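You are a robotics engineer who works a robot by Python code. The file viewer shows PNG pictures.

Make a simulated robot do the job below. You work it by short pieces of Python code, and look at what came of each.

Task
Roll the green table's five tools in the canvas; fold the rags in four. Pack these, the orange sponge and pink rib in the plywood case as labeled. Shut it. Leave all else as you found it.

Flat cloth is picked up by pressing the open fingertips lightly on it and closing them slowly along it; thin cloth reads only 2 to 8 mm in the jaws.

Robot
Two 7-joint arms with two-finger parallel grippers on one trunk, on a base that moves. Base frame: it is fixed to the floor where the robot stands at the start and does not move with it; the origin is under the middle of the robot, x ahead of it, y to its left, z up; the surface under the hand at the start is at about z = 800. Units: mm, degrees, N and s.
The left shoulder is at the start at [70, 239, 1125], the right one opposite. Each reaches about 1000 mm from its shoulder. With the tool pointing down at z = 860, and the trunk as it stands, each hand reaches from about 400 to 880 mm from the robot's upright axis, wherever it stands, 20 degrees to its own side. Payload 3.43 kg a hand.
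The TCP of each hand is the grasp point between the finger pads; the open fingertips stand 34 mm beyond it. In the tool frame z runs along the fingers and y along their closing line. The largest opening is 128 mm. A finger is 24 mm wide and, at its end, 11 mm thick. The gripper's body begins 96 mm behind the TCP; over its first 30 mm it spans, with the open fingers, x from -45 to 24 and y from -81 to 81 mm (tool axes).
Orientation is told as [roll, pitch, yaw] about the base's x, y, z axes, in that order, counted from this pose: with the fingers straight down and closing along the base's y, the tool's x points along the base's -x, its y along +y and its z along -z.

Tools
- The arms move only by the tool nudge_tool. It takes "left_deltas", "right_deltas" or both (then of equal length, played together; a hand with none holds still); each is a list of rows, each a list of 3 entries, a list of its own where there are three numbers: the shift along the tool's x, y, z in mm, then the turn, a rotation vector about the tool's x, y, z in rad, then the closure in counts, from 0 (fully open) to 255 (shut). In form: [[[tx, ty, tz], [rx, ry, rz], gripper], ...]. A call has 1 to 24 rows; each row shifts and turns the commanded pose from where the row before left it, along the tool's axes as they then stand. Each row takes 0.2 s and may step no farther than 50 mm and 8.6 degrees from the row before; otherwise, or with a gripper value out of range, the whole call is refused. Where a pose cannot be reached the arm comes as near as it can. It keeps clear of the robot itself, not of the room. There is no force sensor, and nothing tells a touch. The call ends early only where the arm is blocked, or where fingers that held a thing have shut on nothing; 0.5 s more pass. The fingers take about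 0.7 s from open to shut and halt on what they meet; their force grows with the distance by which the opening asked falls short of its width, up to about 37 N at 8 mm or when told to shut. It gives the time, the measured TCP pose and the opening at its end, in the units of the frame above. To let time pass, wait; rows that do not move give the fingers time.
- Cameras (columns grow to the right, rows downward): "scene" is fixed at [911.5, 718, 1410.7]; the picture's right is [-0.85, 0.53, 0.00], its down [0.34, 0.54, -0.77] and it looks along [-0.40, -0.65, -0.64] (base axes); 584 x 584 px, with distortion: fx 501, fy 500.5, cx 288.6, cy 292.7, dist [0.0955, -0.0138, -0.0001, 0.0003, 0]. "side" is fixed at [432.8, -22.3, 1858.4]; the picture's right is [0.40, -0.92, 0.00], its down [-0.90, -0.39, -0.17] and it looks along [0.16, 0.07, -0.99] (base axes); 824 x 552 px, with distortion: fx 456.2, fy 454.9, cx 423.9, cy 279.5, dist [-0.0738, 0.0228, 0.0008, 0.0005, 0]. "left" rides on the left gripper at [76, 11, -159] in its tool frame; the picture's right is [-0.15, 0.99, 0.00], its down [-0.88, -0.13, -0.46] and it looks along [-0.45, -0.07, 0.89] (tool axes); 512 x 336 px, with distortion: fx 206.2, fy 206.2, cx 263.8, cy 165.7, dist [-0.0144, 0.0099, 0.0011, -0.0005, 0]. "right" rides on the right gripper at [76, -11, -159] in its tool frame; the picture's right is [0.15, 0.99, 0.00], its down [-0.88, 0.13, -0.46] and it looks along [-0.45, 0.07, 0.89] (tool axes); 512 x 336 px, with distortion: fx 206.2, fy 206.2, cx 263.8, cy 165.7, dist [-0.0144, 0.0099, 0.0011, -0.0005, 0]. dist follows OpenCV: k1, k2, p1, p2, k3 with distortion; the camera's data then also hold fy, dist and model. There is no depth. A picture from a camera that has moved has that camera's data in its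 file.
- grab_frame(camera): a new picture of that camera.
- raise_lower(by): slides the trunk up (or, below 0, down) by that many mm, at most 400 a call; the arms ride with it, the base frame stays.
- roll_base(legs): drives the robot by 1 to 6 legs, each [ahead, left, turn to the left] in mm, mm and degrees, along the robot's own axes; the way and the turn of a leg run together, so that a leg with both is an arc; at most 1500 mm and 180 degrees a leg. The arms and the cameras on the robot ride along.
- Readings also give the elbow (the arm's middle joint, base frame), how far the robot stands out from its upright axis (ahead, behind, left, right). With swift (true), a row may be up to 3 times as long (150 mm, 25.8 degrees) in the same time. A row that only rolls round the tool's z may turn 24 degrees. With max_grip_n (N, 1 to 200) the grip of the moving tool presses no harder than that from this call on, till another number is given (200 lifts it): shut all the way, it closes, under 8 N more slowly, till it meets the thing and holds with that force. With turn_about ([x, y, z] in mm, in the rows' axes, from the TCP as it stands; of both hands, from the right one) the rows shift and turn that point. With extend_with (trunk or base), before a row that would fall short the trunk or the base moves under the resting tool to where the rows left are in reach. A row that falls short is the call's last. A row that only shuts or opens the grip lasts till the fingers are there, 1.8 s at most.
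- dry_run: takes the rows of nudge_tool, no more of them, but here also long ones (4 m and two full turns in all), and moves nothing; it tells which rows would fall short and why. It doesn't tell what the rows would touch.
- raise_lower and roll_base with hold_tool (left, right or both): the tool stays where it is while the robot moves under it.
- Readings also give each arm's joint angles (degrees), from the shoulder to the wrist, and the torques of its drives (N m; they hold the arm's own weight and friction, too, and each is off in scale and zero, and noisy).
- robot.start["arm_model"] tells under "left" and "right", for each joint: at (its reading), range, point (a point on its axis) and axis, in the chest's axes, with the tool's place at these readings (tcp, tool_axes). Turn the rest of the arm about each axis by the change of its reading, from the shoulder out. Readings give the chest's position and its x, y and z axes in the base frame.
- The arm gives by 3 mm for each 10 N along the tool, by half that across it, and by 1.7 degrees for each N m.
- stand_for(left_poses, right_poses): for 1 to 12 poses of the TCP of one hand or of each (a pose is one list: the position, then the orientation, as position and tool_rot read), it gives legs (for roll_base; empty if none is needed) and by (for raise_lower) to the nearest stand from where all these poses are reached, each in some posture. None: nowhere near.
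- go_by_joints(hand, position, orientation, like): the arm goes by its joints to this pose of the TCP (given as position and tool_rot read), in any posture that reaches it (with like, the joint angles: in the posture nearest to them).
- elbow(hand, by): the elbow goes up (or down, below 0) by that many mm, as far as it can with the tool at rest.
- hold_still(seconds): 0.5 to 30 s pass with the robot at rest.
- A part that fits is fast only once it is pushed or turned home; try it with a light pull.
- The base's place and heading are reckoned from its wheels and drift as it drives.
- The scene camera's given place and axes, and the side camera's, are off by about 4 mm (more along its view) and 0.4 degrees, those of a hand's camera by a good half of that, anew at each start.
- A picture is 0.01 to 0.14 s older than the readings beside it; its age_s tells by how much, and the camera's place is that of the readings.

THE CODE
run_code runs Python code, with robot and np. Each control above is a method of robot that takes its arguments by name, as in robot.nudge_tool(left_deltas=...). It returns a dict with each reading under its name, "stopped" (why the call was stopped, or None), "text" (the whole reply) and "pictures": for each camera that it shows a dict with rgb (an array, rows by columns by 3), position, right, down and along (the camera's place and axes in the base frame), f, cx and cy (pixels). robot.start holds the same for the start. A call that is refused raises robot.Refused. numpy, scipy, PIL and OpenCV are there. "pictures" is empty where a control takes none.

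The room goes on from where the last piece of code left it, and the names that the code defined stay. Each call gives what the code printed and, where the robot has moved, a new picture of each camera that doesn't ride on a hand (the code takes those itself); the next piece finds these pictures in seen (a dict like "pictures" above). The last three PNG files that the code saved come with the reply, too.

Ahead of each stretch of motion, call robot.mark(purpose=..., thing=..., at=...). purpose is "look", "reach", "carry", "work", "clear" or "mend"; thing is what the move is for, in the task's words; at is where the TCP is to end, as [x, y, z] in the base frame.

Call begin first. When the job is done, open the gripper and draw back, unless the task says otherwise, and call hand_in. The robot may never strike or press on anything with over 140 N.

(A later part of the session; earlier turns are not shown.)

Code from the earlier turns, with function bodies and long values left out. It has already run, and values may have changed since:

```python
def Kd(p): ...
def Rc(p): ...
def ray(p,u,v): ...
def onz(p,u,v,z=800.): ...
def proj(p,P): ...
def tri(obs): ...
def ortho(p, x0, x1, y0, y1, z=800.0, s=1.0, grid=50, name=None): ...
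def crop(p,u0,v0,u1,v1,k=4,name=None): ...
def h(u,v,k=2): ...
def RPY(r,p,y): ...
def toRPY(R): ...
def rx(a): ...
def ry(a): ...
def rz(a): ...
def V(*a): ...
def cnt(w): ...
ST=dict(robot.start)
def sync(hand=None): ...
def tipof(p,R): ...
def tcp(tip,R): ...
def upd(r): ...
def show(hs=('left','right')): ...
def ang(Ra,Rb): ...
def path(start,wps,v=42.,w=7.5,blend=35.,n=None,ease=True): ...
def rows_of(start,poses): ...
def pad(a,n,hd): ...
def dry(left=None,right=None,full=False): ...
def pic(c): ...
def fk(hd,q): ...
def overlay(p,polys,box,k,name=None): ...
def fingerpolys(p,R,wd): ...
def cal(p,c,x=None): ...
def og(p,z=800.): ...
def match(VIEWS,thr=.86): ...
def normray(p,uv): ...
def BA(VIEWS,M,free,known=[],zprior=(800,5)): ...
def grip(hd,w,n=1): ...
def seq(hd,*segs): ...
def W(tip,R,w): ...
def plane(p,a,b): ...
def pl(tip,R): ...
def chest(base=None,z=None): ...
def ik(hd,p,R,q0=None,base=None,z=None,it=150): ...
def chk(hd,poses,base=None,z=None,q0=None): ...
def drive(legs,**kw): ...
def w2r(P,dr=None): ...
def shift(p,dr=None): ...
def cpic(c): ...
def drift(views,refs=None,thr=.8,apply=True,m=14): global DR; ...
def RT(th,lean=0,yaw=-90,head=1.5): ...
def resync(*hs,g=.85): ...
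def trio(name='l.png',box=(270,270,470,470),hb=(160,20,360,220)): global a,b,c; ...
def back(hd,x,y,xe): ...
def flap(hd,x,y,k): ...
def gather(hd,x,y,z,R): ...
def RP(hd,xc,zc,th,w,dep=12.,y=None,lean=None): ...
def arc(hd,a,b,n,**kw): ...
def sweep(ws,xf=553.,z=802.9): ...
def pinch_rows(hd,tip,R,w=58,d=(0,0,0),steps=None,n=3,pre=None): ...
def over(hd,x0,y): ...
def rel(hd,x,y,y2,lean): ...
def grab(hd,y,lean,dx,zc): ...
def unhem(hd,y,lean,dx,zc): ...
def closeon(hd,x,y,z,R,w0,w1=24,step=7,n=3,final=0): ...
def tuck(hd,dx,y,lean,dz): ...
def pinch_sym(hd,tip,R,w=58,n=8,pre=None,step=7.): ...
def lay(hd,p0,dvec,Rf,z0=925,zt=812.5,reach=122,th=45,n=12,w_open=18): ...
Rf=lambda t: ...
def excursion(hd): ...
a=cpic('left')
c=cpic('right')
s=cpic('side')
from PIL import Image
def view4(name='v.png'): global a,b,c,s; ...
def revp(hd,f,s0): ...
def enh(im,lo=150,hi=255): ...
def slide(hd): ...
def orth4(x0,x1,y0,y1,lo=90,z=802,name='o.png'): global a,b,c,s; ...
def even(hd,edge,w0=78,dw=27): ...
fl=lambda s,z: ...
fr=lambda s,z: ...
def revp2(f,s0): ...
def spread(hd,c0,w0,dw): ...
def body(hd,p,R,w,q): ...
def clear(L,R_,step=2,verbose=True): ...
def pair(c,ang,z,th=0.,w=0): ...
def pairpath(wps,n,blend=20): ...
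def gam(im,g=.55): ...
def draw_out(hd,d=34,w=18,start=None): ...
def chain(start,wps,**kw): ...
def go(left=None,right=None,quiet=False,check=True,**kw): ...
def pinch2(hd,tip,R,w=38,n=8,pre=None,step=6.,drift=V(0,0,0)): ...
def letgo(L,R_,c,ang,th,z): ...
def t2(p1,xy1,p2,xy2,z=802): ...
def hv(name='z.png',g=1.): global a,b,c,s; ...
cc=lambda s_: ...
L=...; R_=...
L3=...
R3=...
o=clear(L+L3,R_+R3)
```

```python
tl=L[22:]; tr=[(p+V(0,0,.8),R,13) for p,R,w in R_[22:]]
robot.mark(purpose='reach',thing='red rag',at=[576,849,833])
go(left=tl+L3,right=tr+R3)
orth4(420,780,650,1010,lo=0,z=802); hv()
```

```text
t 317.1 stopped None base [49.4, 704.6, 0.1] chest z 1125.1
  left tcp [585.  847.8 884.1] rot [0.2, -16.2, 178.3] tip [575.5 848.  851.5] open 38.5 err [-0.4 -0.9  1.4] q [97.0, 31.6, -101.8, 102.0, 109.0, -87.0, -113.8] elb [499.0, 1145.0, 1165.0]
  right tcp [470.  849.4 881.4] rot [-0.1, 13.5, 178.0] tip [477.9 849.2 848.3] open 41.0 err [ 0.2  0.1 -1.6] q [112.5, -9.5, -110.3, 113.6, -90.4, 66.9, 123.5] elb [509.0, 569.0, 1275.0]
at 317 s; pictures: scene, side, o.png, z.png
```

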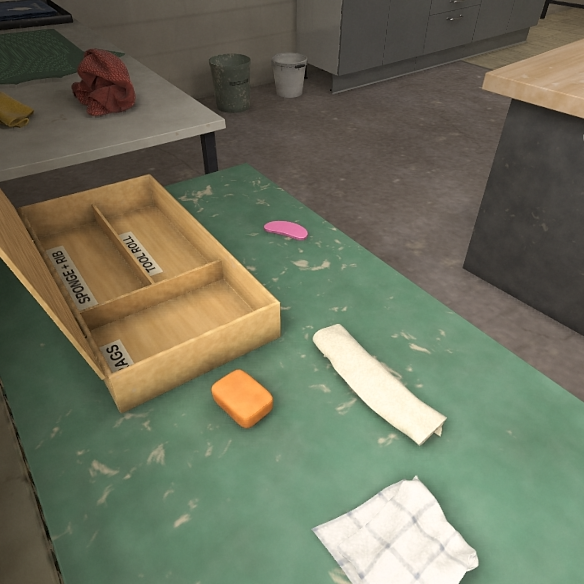

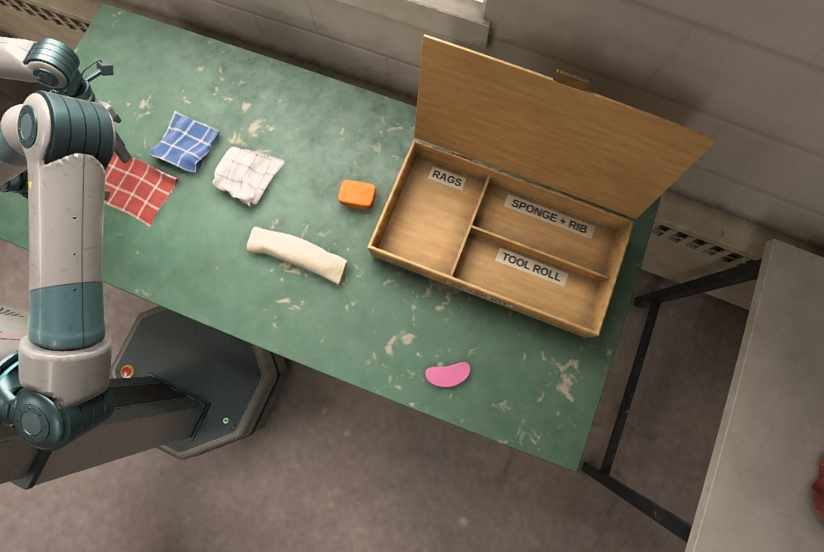

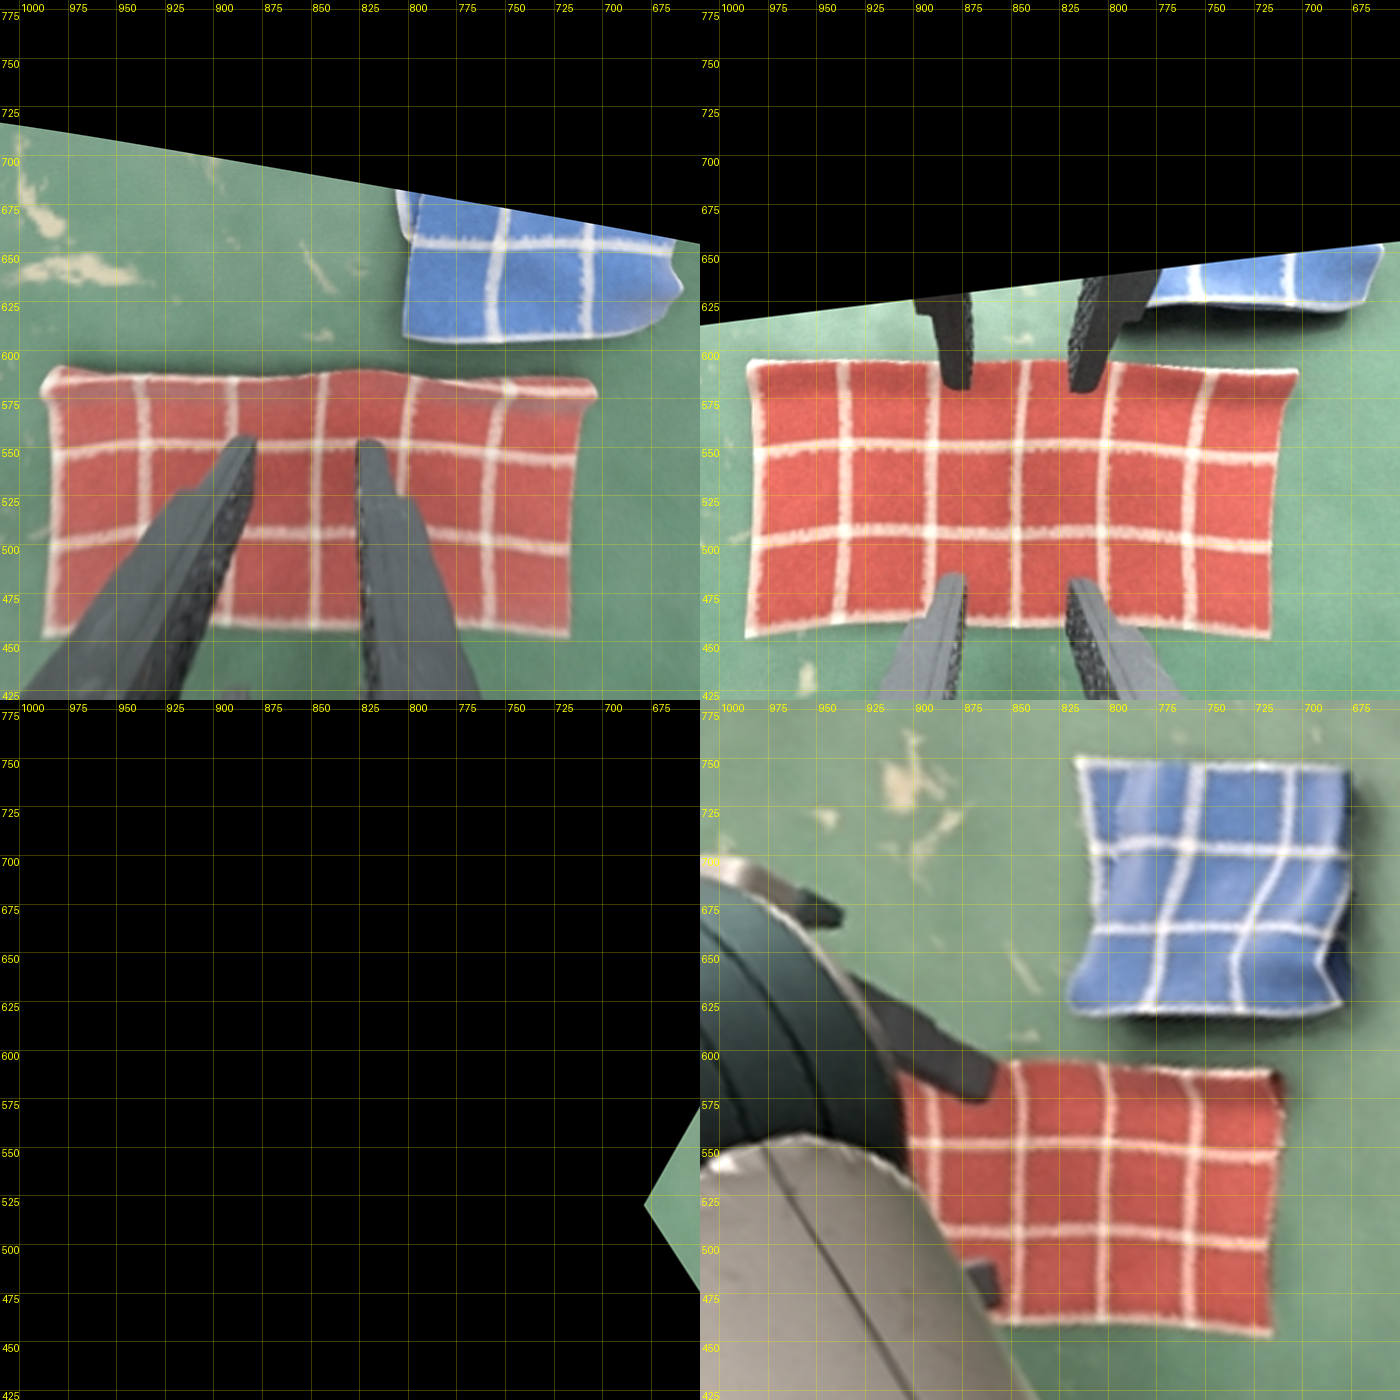

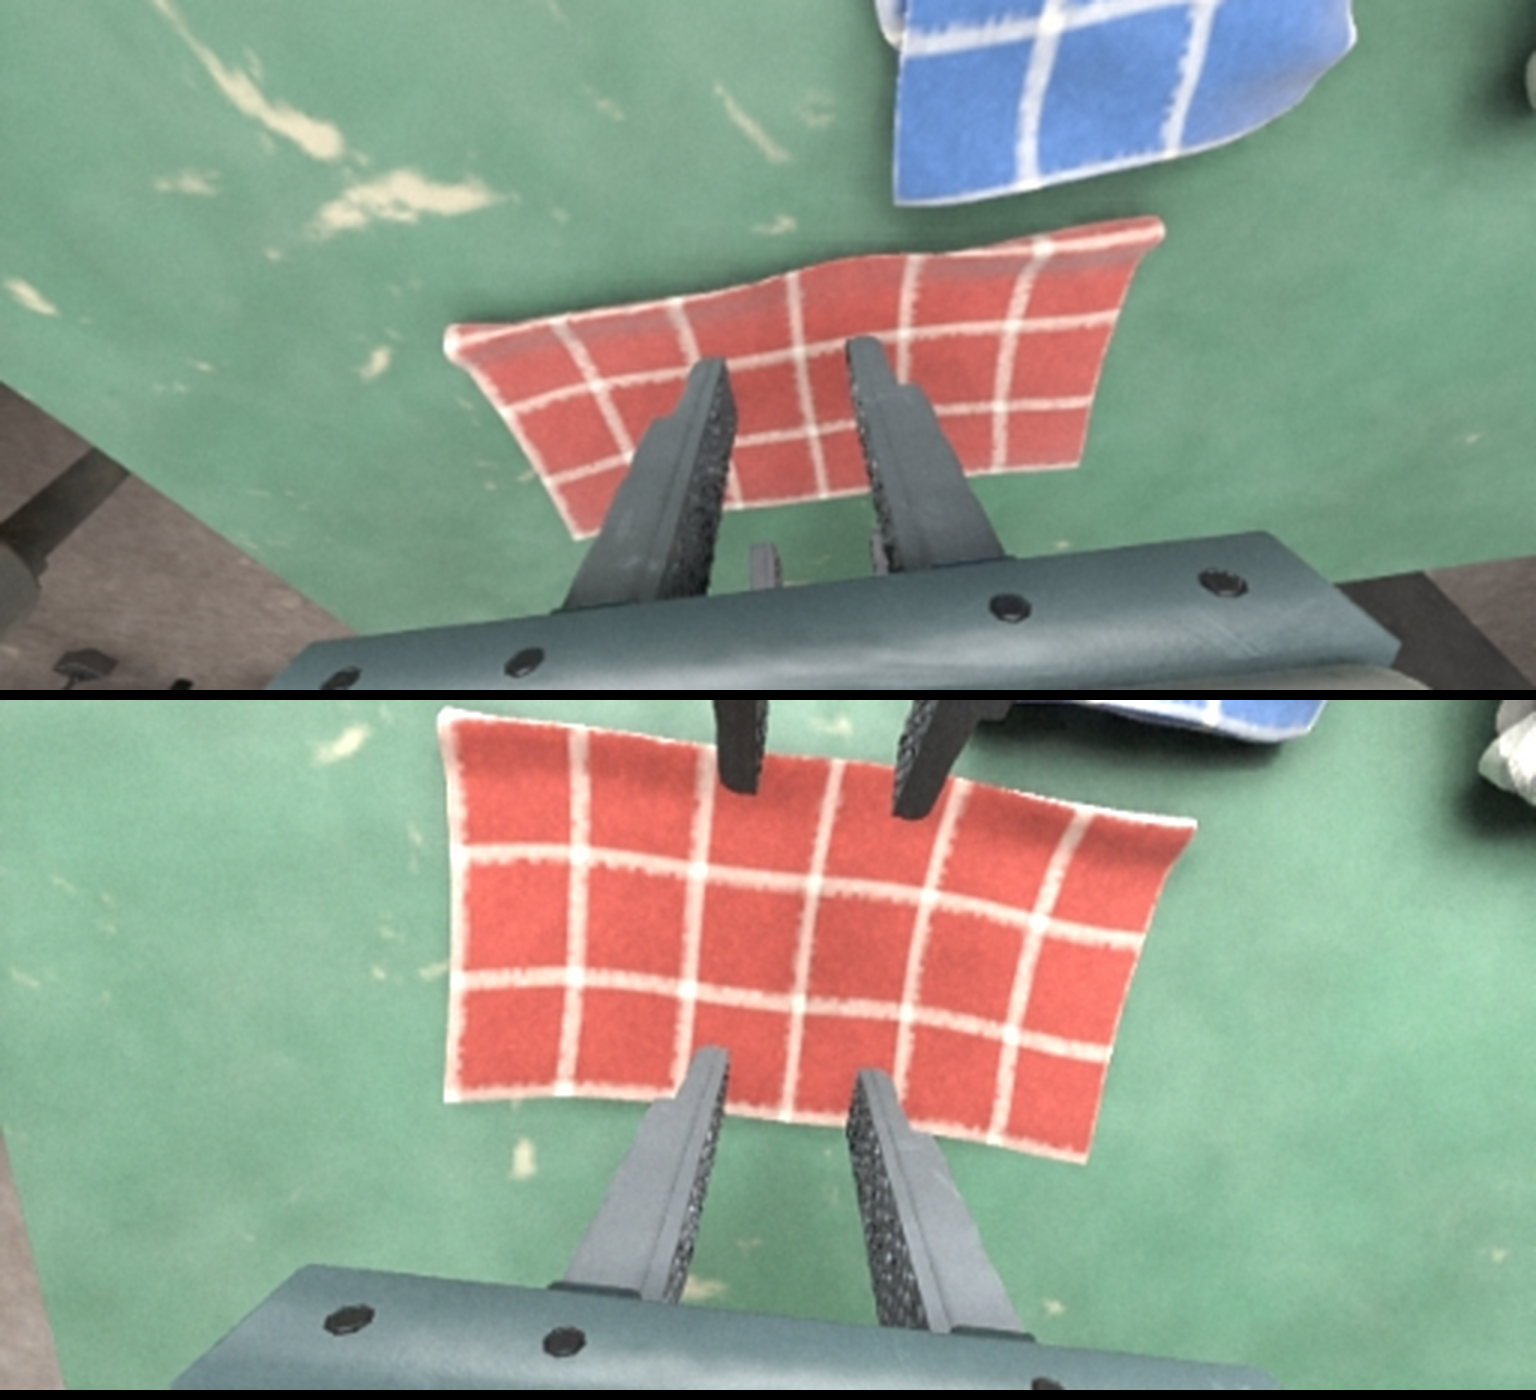

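```python
RF=RT(-16,0,yaw=-180,head=-1); RN=RT(14,0,yaw=-180,head=-1)
pF=V(571.5,849,802.6); pN=V(483.6,850.5,802.3)
L=pinch2('left',pF,RF,40,n=4,step=6); R_=pinch2('right',pN,RN,40,n=4,step=6)
c0=(pN+pF)/2*V(1,1,0)
PAIR={'left':((pF-c0)*V(1,1,0),RF),'right':((pN-c0)*V(1,1,0),RN)}
c1=V(755,915,0)
L2,R2=pairpath([(c0,0,803),(c0,0,855),(c0,3,900),(c0+V(15,25,0),22,942),(c0+V(110,62,0),58,950),(c1,91,942)],n=22)
cc=lambda s_:c1+V(-s_,0,0)
L4,R4=pairpath([(cc(0),91,942,0),(cc(14),91,928,16),(cc(48),91,900,27),(cc(92),91,857,36),(cc(128),91,815,42)],n=15)
letgo(L4,R4,lambda d:cc(128+d),91,42,815)
o=clear(L+L2+L4,R_+R2+R4,3); dry(left=L+L2+L4,right=R_+R2+R4)
assert min(k[1] for k in o)>15
robot.mark(purpose='reach',thing='red rag',at=[float(v) for v in L[-1][0]])
go(left=L,right=R_)
hv('p.png')
if min(ST['left_opening'],ST['right_opening'])>2.9:
    robot.mark(purpose='work',thing='red rag',at=[float(v) for v in L2[-1][0]])
    go(left=L2,right=R2); hv(g=.8)
```

```text
[(0, 50, 26, 53, 0.0), (3, 43, 24, 53, 0.0), (6, 43, 24, 53, 0.0), (9, 43, 24, 53, 0.0), (12, 43, 24, 53, 0.0), (15, 43, 24, 53, 0.0), (18, 43, 24, 53, 0.0), (21, 43, 24, 53, 0.0), (24, 43, 24, 53, 0.0), (27, 43, 24, 53, 0.0), (30, 43, 24, 53, 0.0), (33, 43, 24, 53, 0.0), (36, 43, 24, 53, 0.0), (39, 43, 24, 53, 0.0), (42, 43, 24, 53, 0.0), (45, 43, 24, 53, 0.0), (48, 43, 24, 53, 0.0), (51, 43, 24, 53, 0.0), (54, 43, 24, 53, 0.0), (55, 43, 24, 53, 0.0)]
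q [  92.   68. -112.  139.   33.  -52.   -4.] [ 101.   -4. -115.  116. -136.   74.   40.]
every row is in reach
t 326.1 stopped None base [49.4, 704.6, 0.1] chest z 1125.3
  left tcp [579.1 847.6 838.1] rot [0.1, -16.1, 179.2] tip [569.7 847.7 805.4] open 2.2 err [-1.8 -1.2  2.8] q [93.4, 31.6, -104.1, 102.4, 105.3, -83.2, -112.9] elb [500.0, 1145.0, 1141.0]
  right tcp [475.3 851.1 838.3] rot [-0.1, 14.1, 179.0] tip [483.6 851.  805.3] open 3.4 err [-0.1  0.5  3. ] q [108.3, -11.0, -114.3, 112.4, -96.1, 65.3, 124.7] elb [517.0, 580.0, 1243.0]
at 326 s; pictures: scene, side, p.png
```

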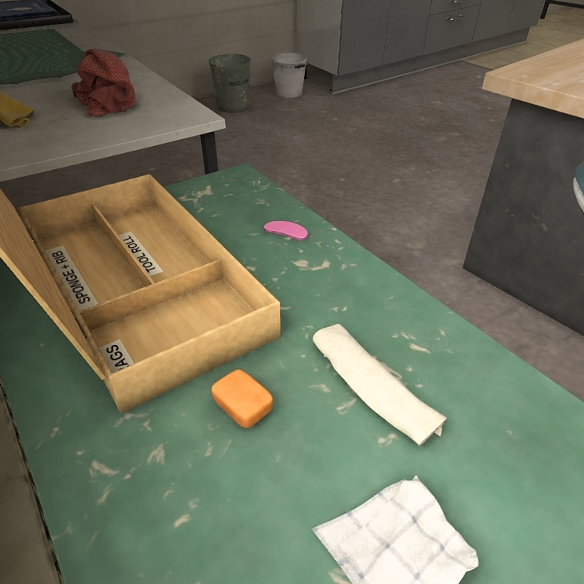

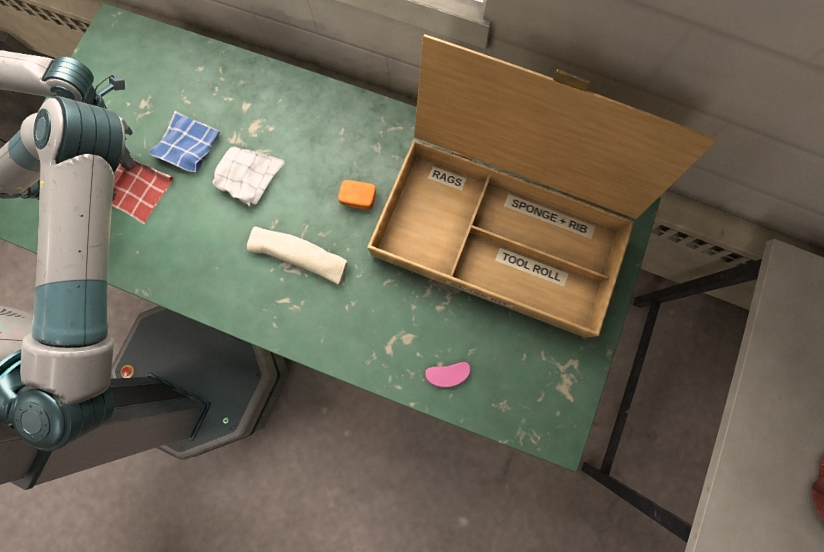

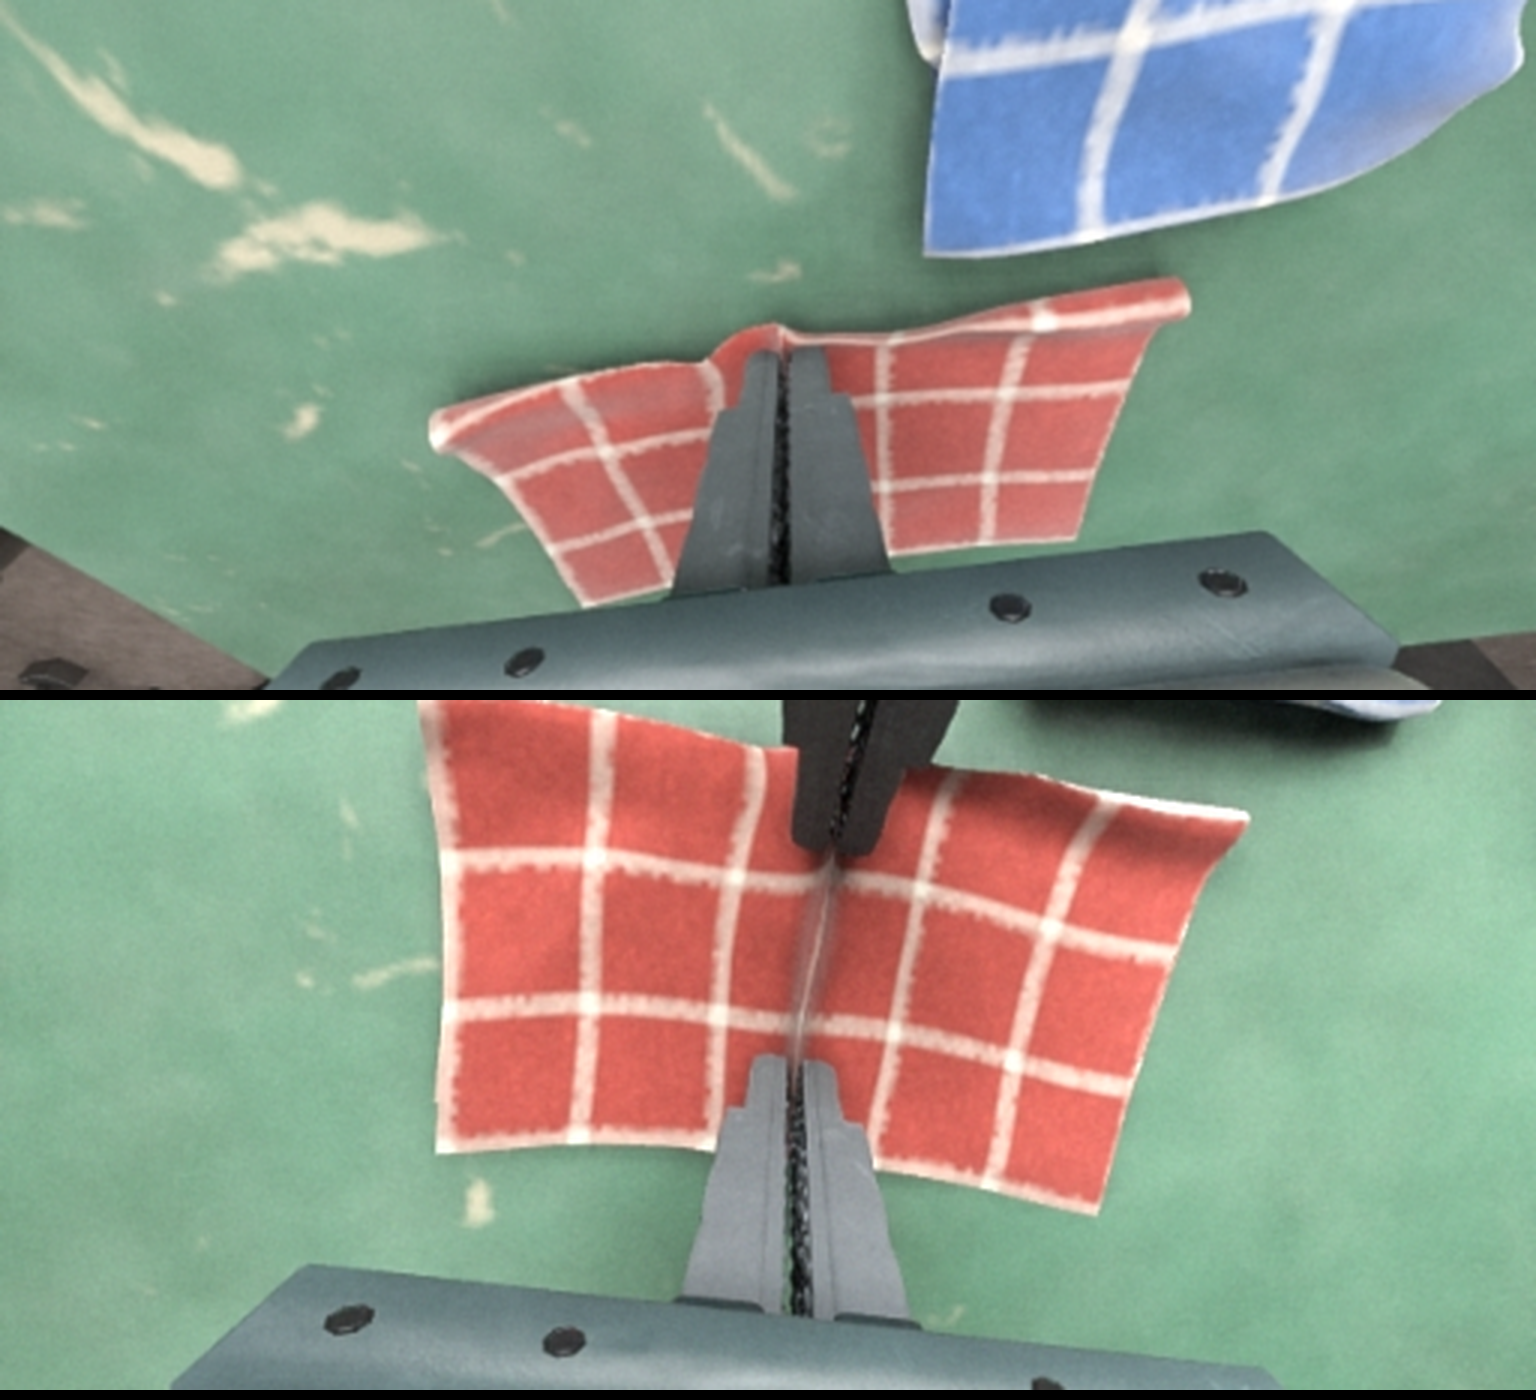

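```python
robot.mark(purpose='work',thing='red rag',at=[float(v) for v in L2[-1][0]])
go(left=L2,right=R2); hv(g=.8)
```

```text
t 331.1 stopped None base [49.4, 704.5, 0.1] chest z 1124.7
  left tcp [753.8 967.7 975.7] rot [0.0, -16.0, -89.6] tip [753.9 958.3 943. ] open 2.2 err [-1.2 -0.6  1. ] q [106.5, 40.3, -106.3, 77.8, 116.3, -78.0, -55.8] elb [455.0, 1201.0, 1215.0]
  right tcp [756.  863.5 971.9] rot [-0.5, 13.9, -90.1] tip [755.7 871.7 938.9] open 3.2 err [ 1.   0.7 -3.1] q [98.3, -5.8, -92.5, 50.2, -73.5, 81.2, -34.5] elb [537.0, 545.0, 1185.0]
at 332 s; pictures: scene, side, z.png
```

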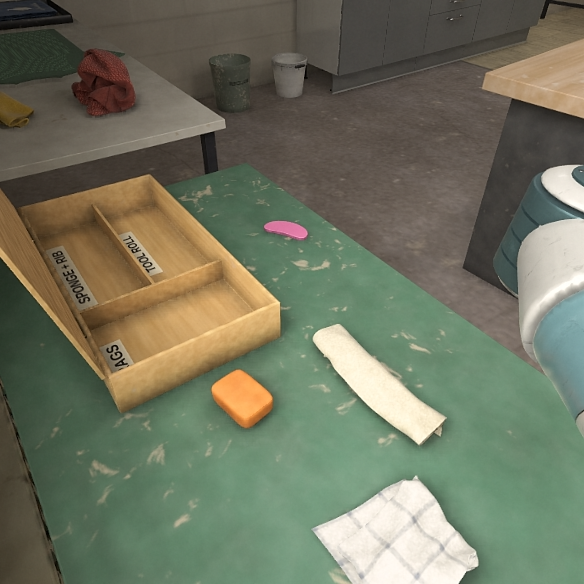

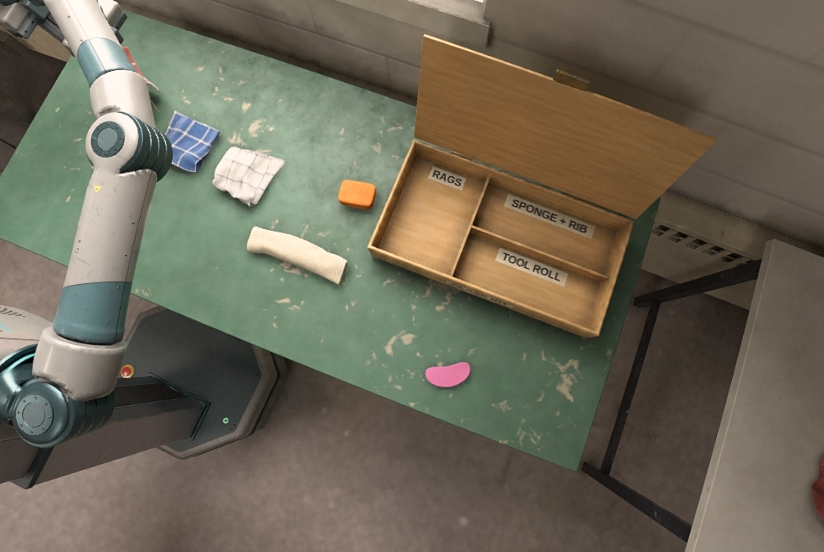

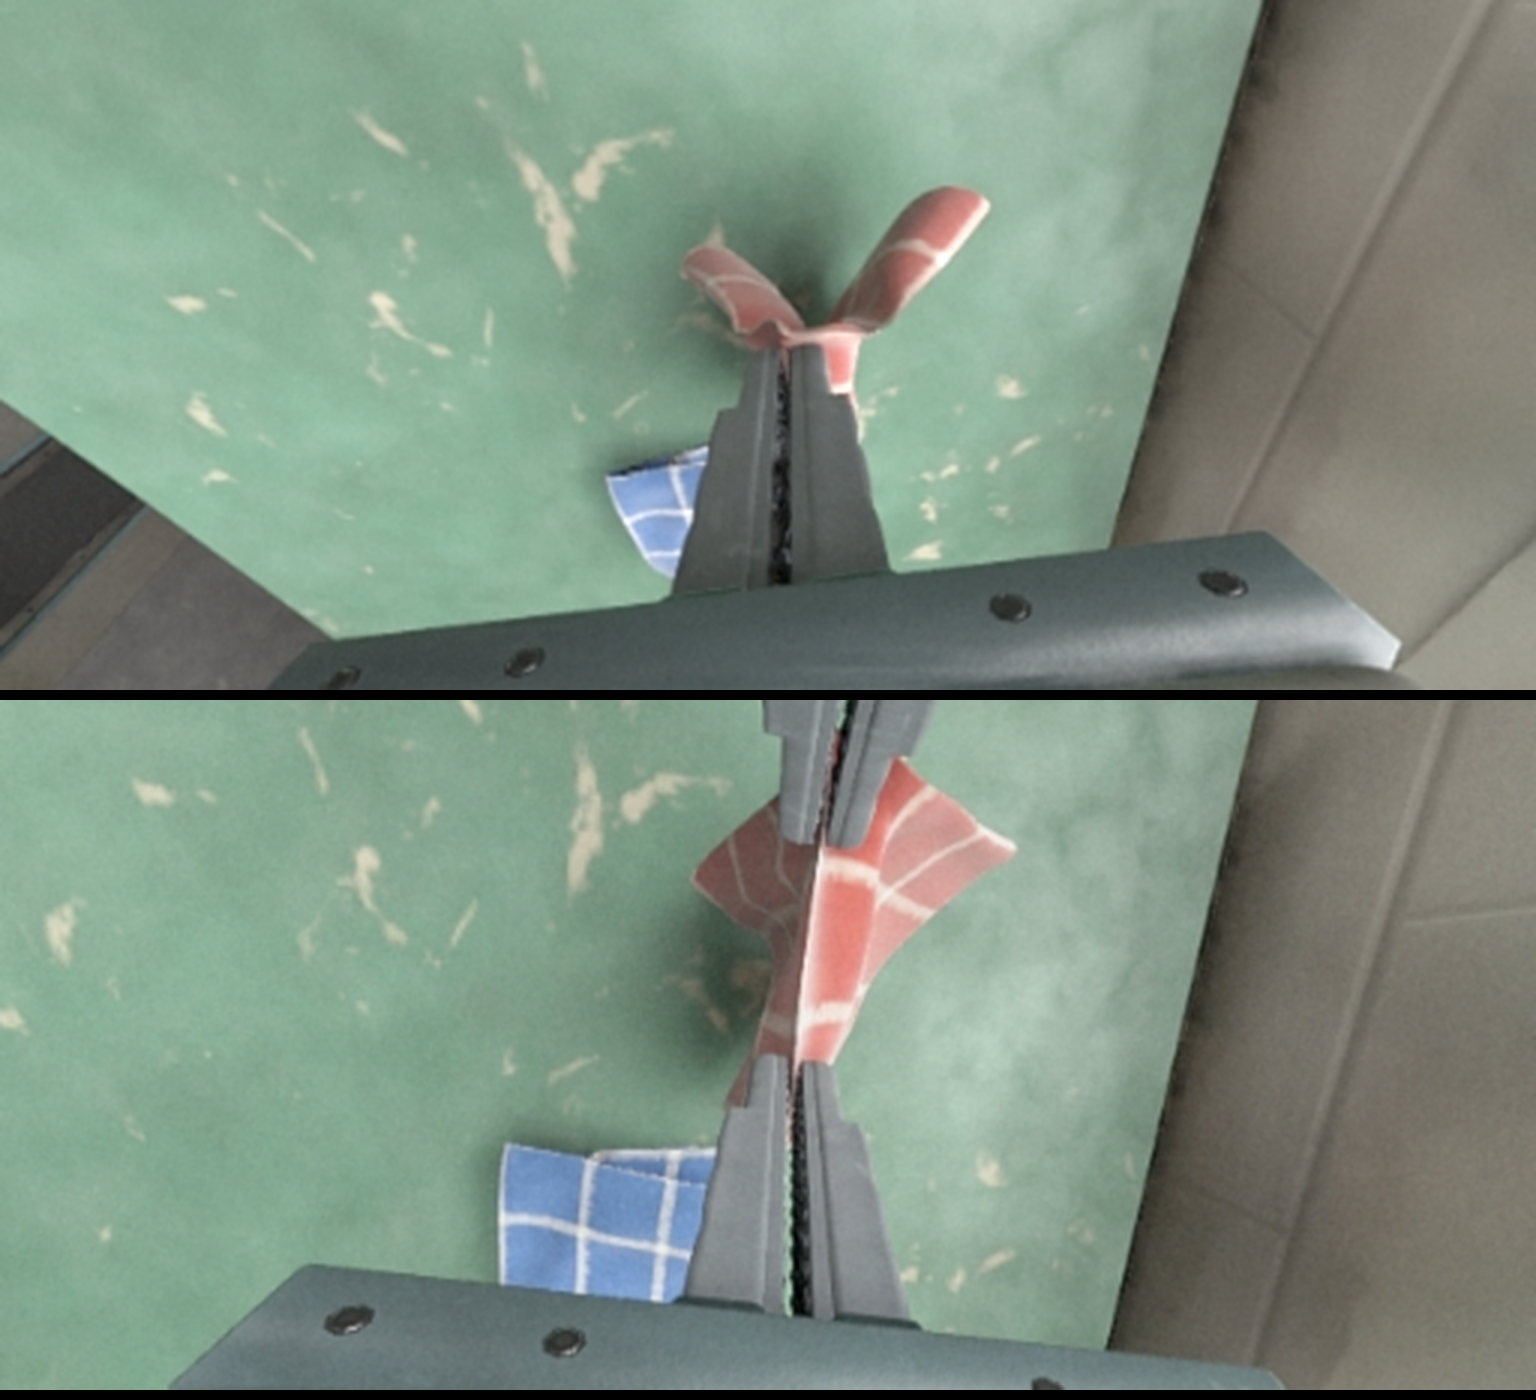

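```python
L4,R4=pairpath([(cc(0),91,942,0),(cc(10),91,937,20),(cc(30),91,922,31),(cc(62),91,892,36),(cc(98),91,853,40),(cc(128),91,815,42)],n=17)
letgo(L4,R4,lambda d:cc(128+d),91,42,815)
robot.mark(purpose='work',thing='red rag',at=[float(v) for v in L4[17][0]])
go(left=L4[:18],right=R4[:18])
orth4(580,810,790,1040,lo=0,z=805); hv(g=.8)
```

```text
t 335.5 stopped None base [49.4, 704.6, 0.1] chest z 1127.3
  left tcp [602.9 967.2 841.4] rot [43.0, -11.6, -100.4] tip [624.8 958.1 817. ] open 2.2 err [-1.5 -1.1  2.1] q [88.6, 66.0, -111.6, 136.1, 29.4, -51.6, -2.6] elb [321.0, 1327.0, 1111.0]
  right tcp [604.4 863.3 837.7] rot [42.5, 10.3, -80.5] tip [626.3 871.5 813. ] open 3.2 err [ 0.2  0.5 -1.8] q [96.3, -2.4, -115.3, 112.6, -139.9, 74.0, 36.3] elb [544.0, 516.0, 1161.0]
at 336 s; pictures: scene, side, o.png, z.png
```

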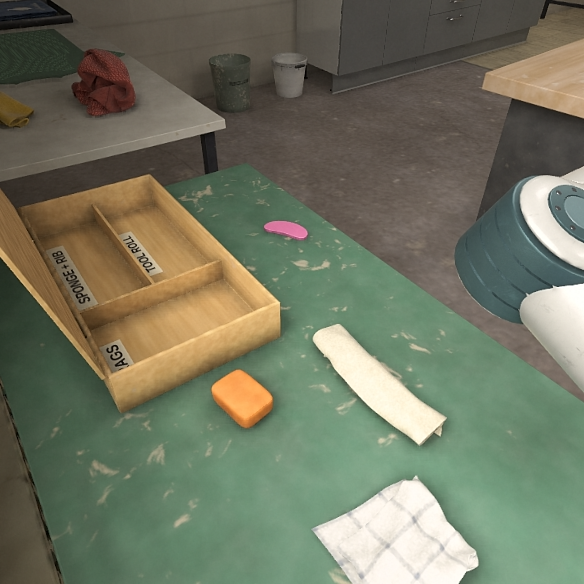

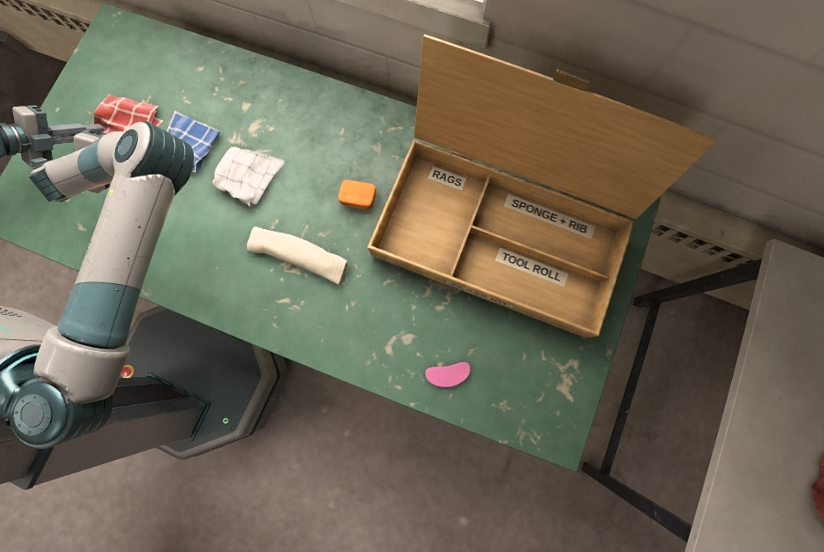

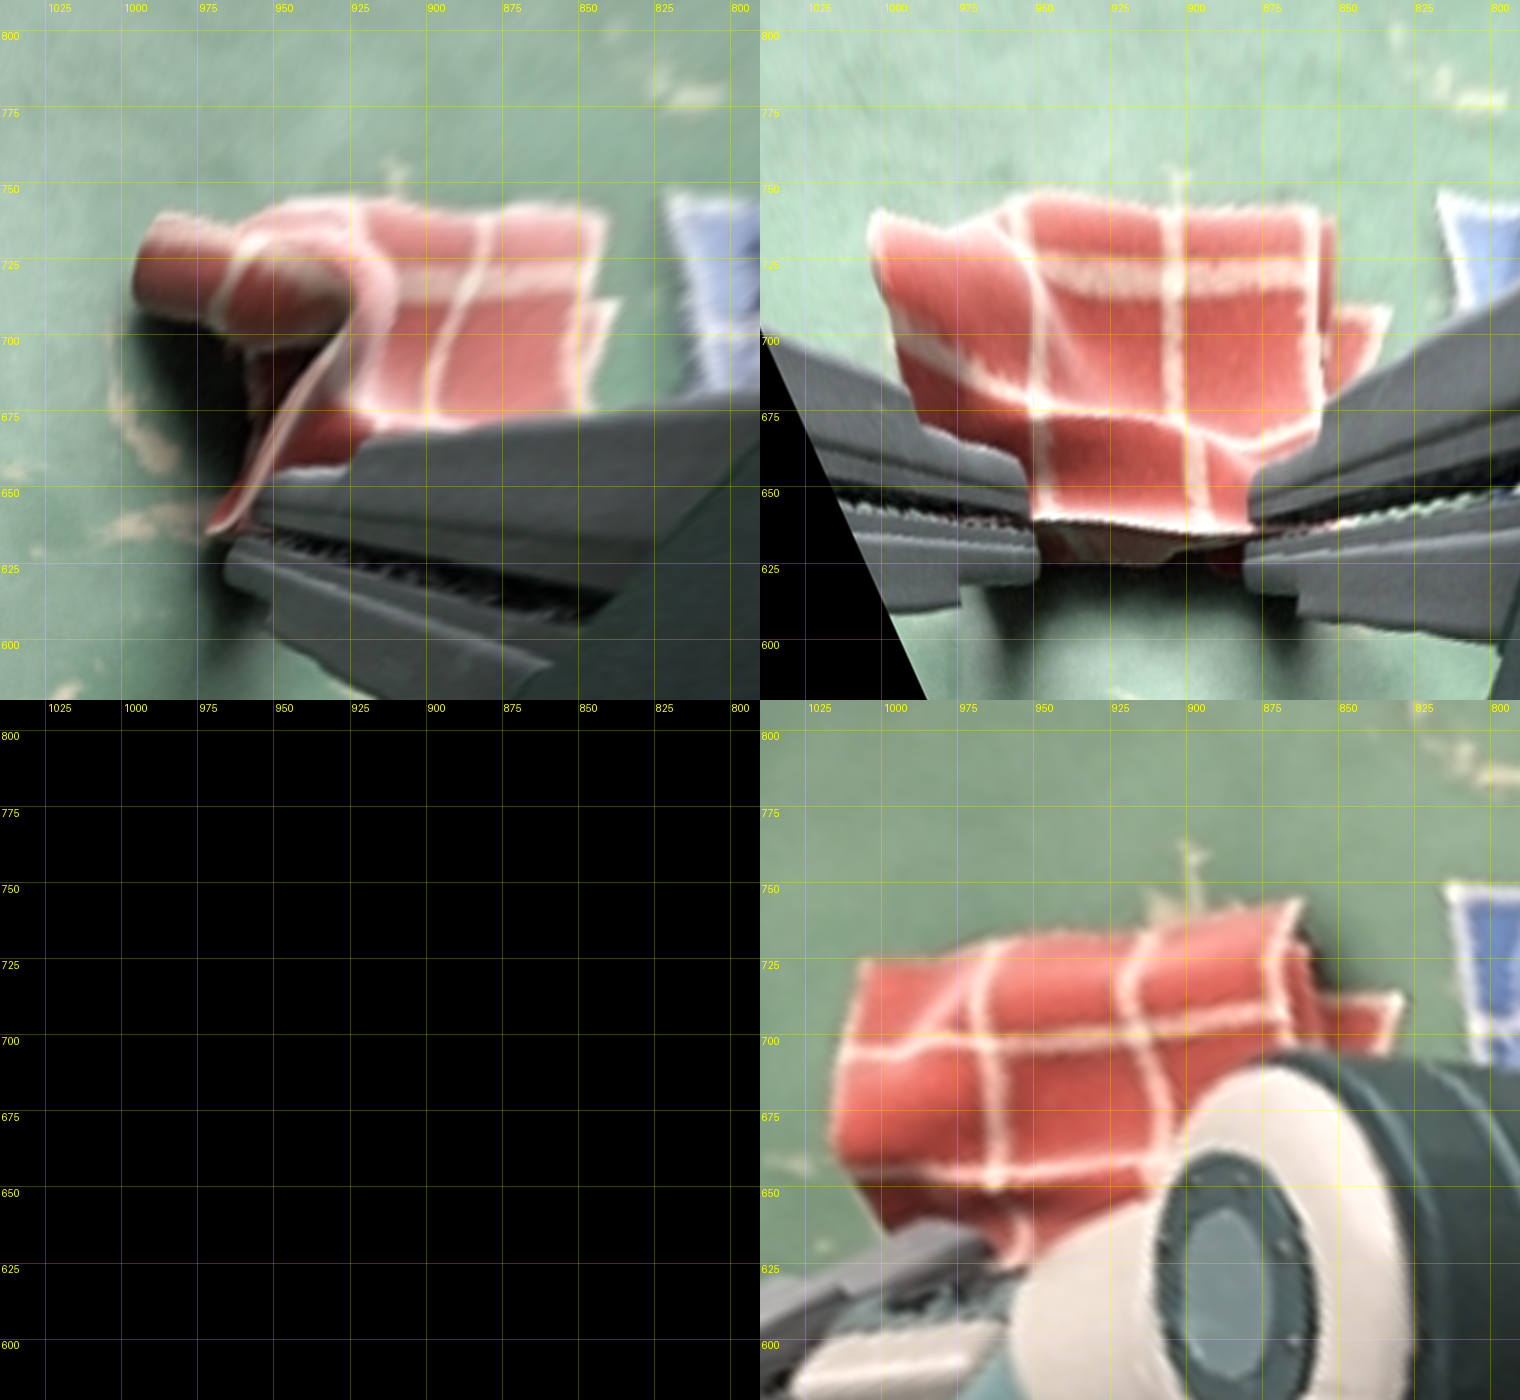

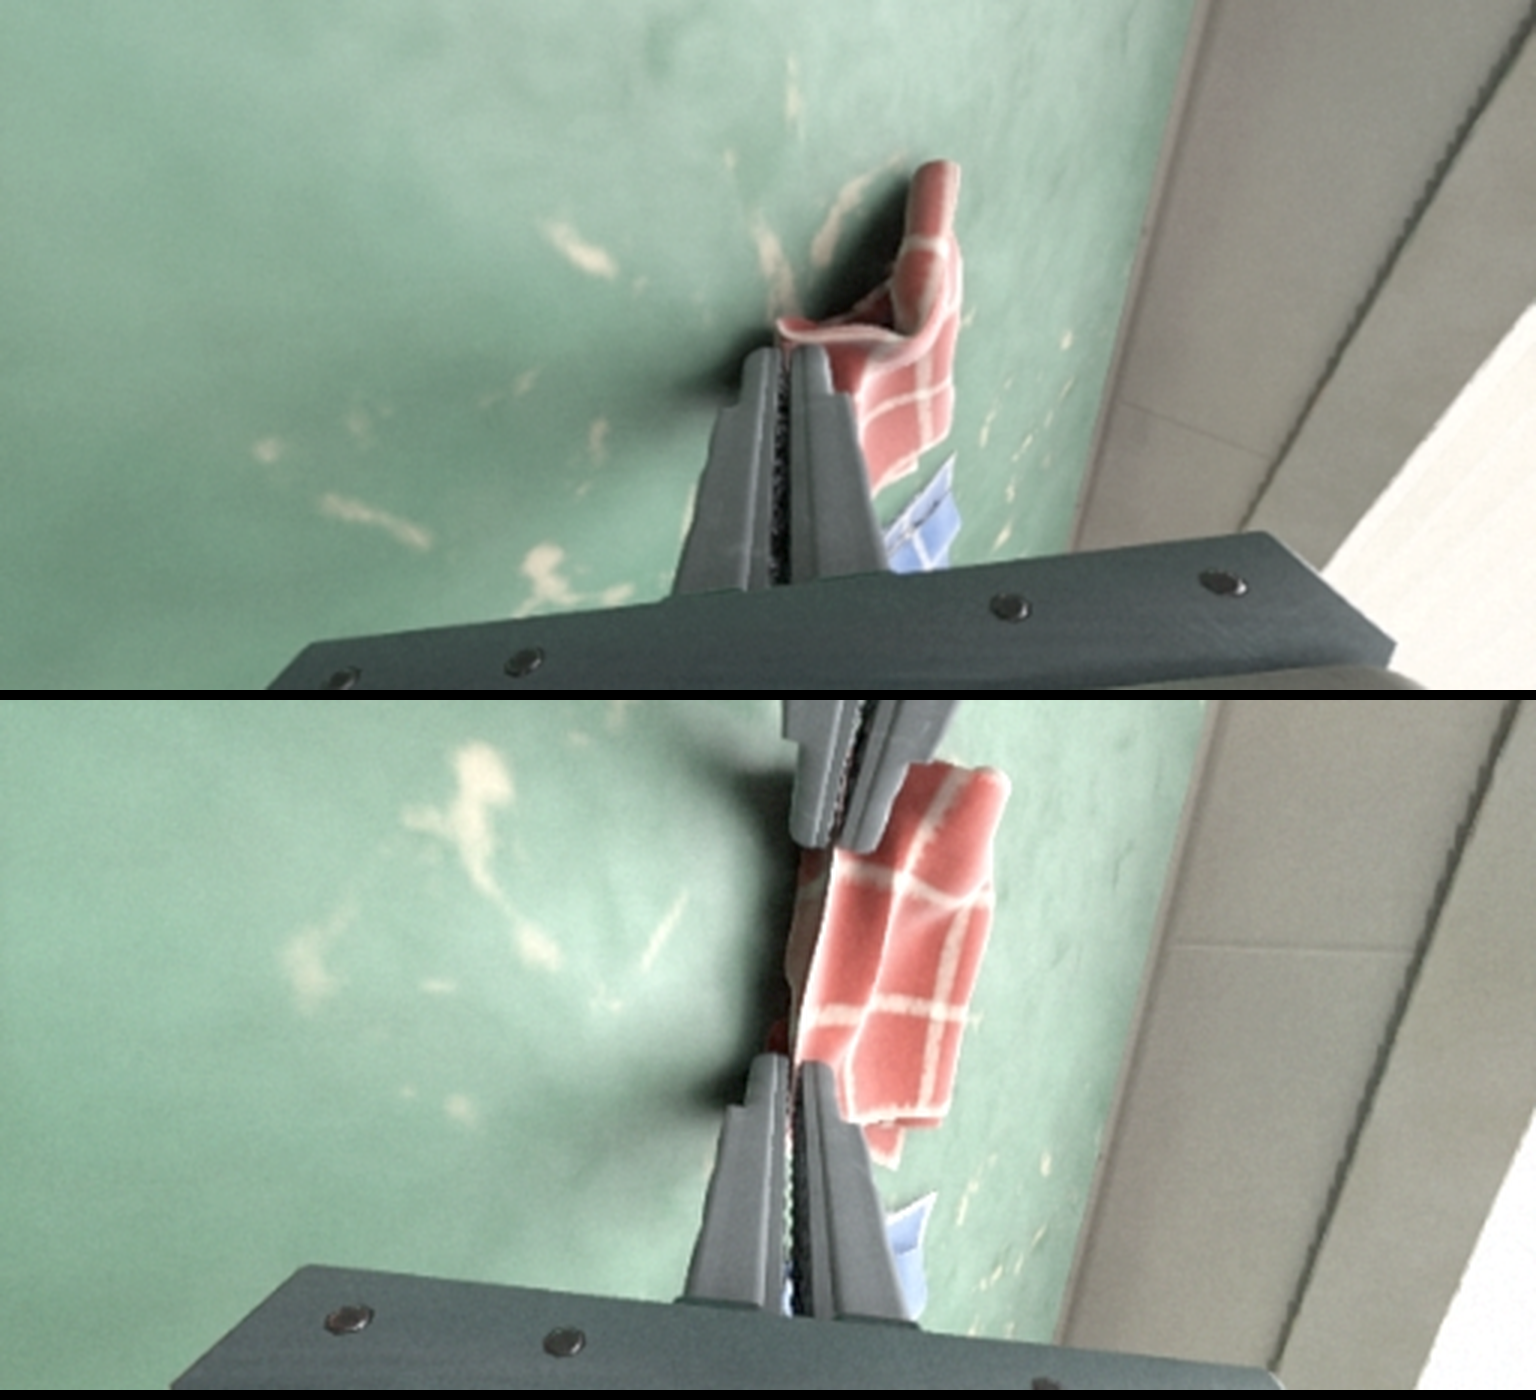

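```python
def t3(p1,xy1,p2,xy2,z=805): return t2(p1,xy1,p2,xy2,z)
for A,B in (((697,968),(724,951)),((654,964),(674,950)),((702,917),(719,904)),((659,908),(671,901)),((708,871),(721,859)),((724,1006),(739,1002)),((693,1012),(737,1000)),((731,963),(744,955)),((712,829),(708,834)),((743,862),(741,858))):
    r=t3(s,A,c,B); print(A,r)
im=Image.new('RGB',(1900,900))
im.paste(gam(crop(a,235,55,345,195,6),.7),(0,0)); im.paste(gam(crop(c,240,25,350,185,5),.8),(670,0)); im.paste(crop(s,80,80,175,160,7),(1230,0))
im.save('z.png')
```

```text
(697, 968) (array([690.6, 944.8, 827.6]), [1.4, 1.4])
(654, 964) (array([649.3, 944. , 825.5]), [0.6, 0.6])
(702, 917) (array([698.1, 903.9, 819.1]), [0.5, 0.5])
(659, 908) (array([657.5, 900.4, 815. ]), [1.0, 1.0])
(708, 871) (array([705.1, 861.9, 815.5]), [0.2, 0.2])
(724, 1006) (array([720.9, 994.9, 816.1]), [0.2, 0.2])
(693, 1012) (array([684.9, 979.9, 837. ]), [0.4, 0.4])
(731, 963) (array([727.6, 952.1, 815.5]), [0.9, 0.9])
(712, 829) (array([713.2, 832.3, 801.3]), [0.2, 0.2])
(743, 862) (array([741.5, 859. , 806.3]), [1.7, 1.7])
at 336 s; pictures: z.png
```

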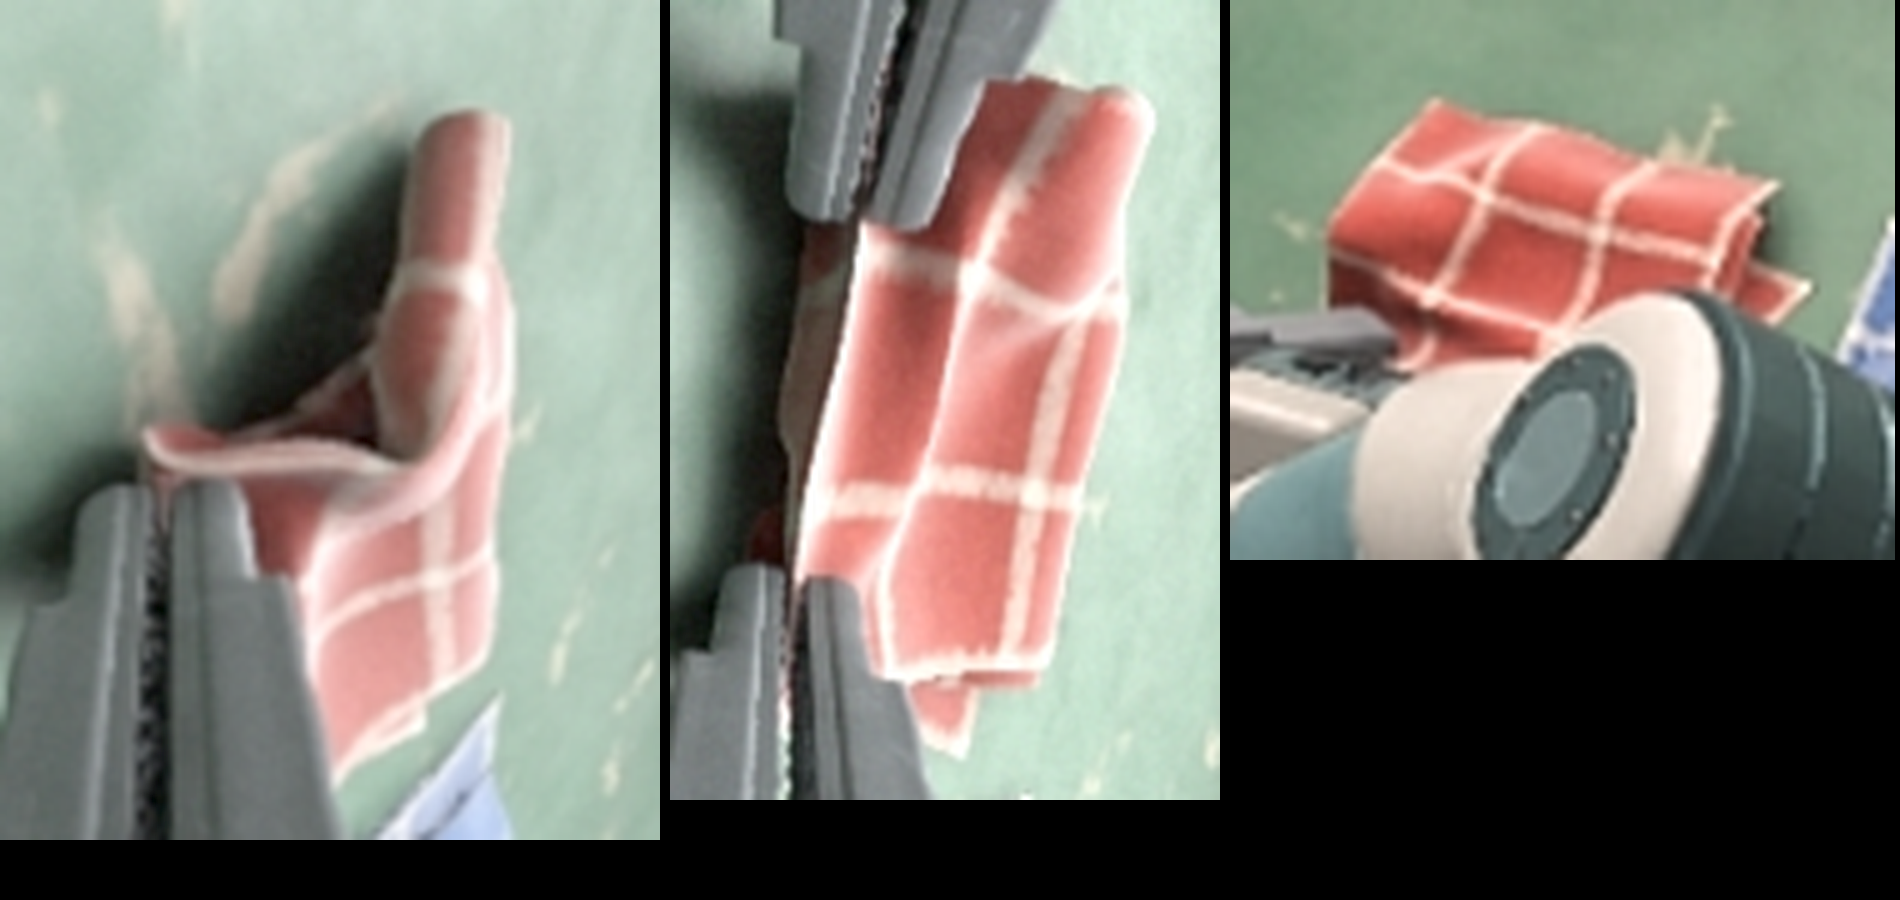

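```python
L5,R5=pairpath([(cc(128),91,815,42),(cc(140),91,845,34),(cc(170),91,862,27),(cc(205),91,845,24),(cc(230),91,813,24)],n=13)
robot.mark(purpose='mend',thing='red rag',at=[float(v) for v in L5[-1][0]])
go(left=L5,right=R5)
orth4(480,710,790,1040,lo=0,z=805); hv(g=.8)
```

```text
t 338.7 stopped None base [49.4, 704.5, 0.1] chest z 1127.1
  left tcp [509.3 966.9 845.4] rot [25.0, -14.5, -96.5] tip [522.7 957.6 815.6] open 2.2 err [-2.4 -1.4  2.5] q [98.5, 68.9, -116.5, 143.5, 54.4, -56.2, -8.6] elb [301.0, 1337.0, 1140.0]
  right tcp [511.  862.9 843.5] rot [24.4, 12.7, -84.1] tip [524.3 871.1 813.3] open 3.2 err [-0.6  0.1  0.4] q [97.6, -2.0, -108.9, 118.6, -121.6, 71.0, 36.6] elb [543.0, 514.0, 1174.0]
at 339 s; pictures: scene, side, o.png, z.png
```

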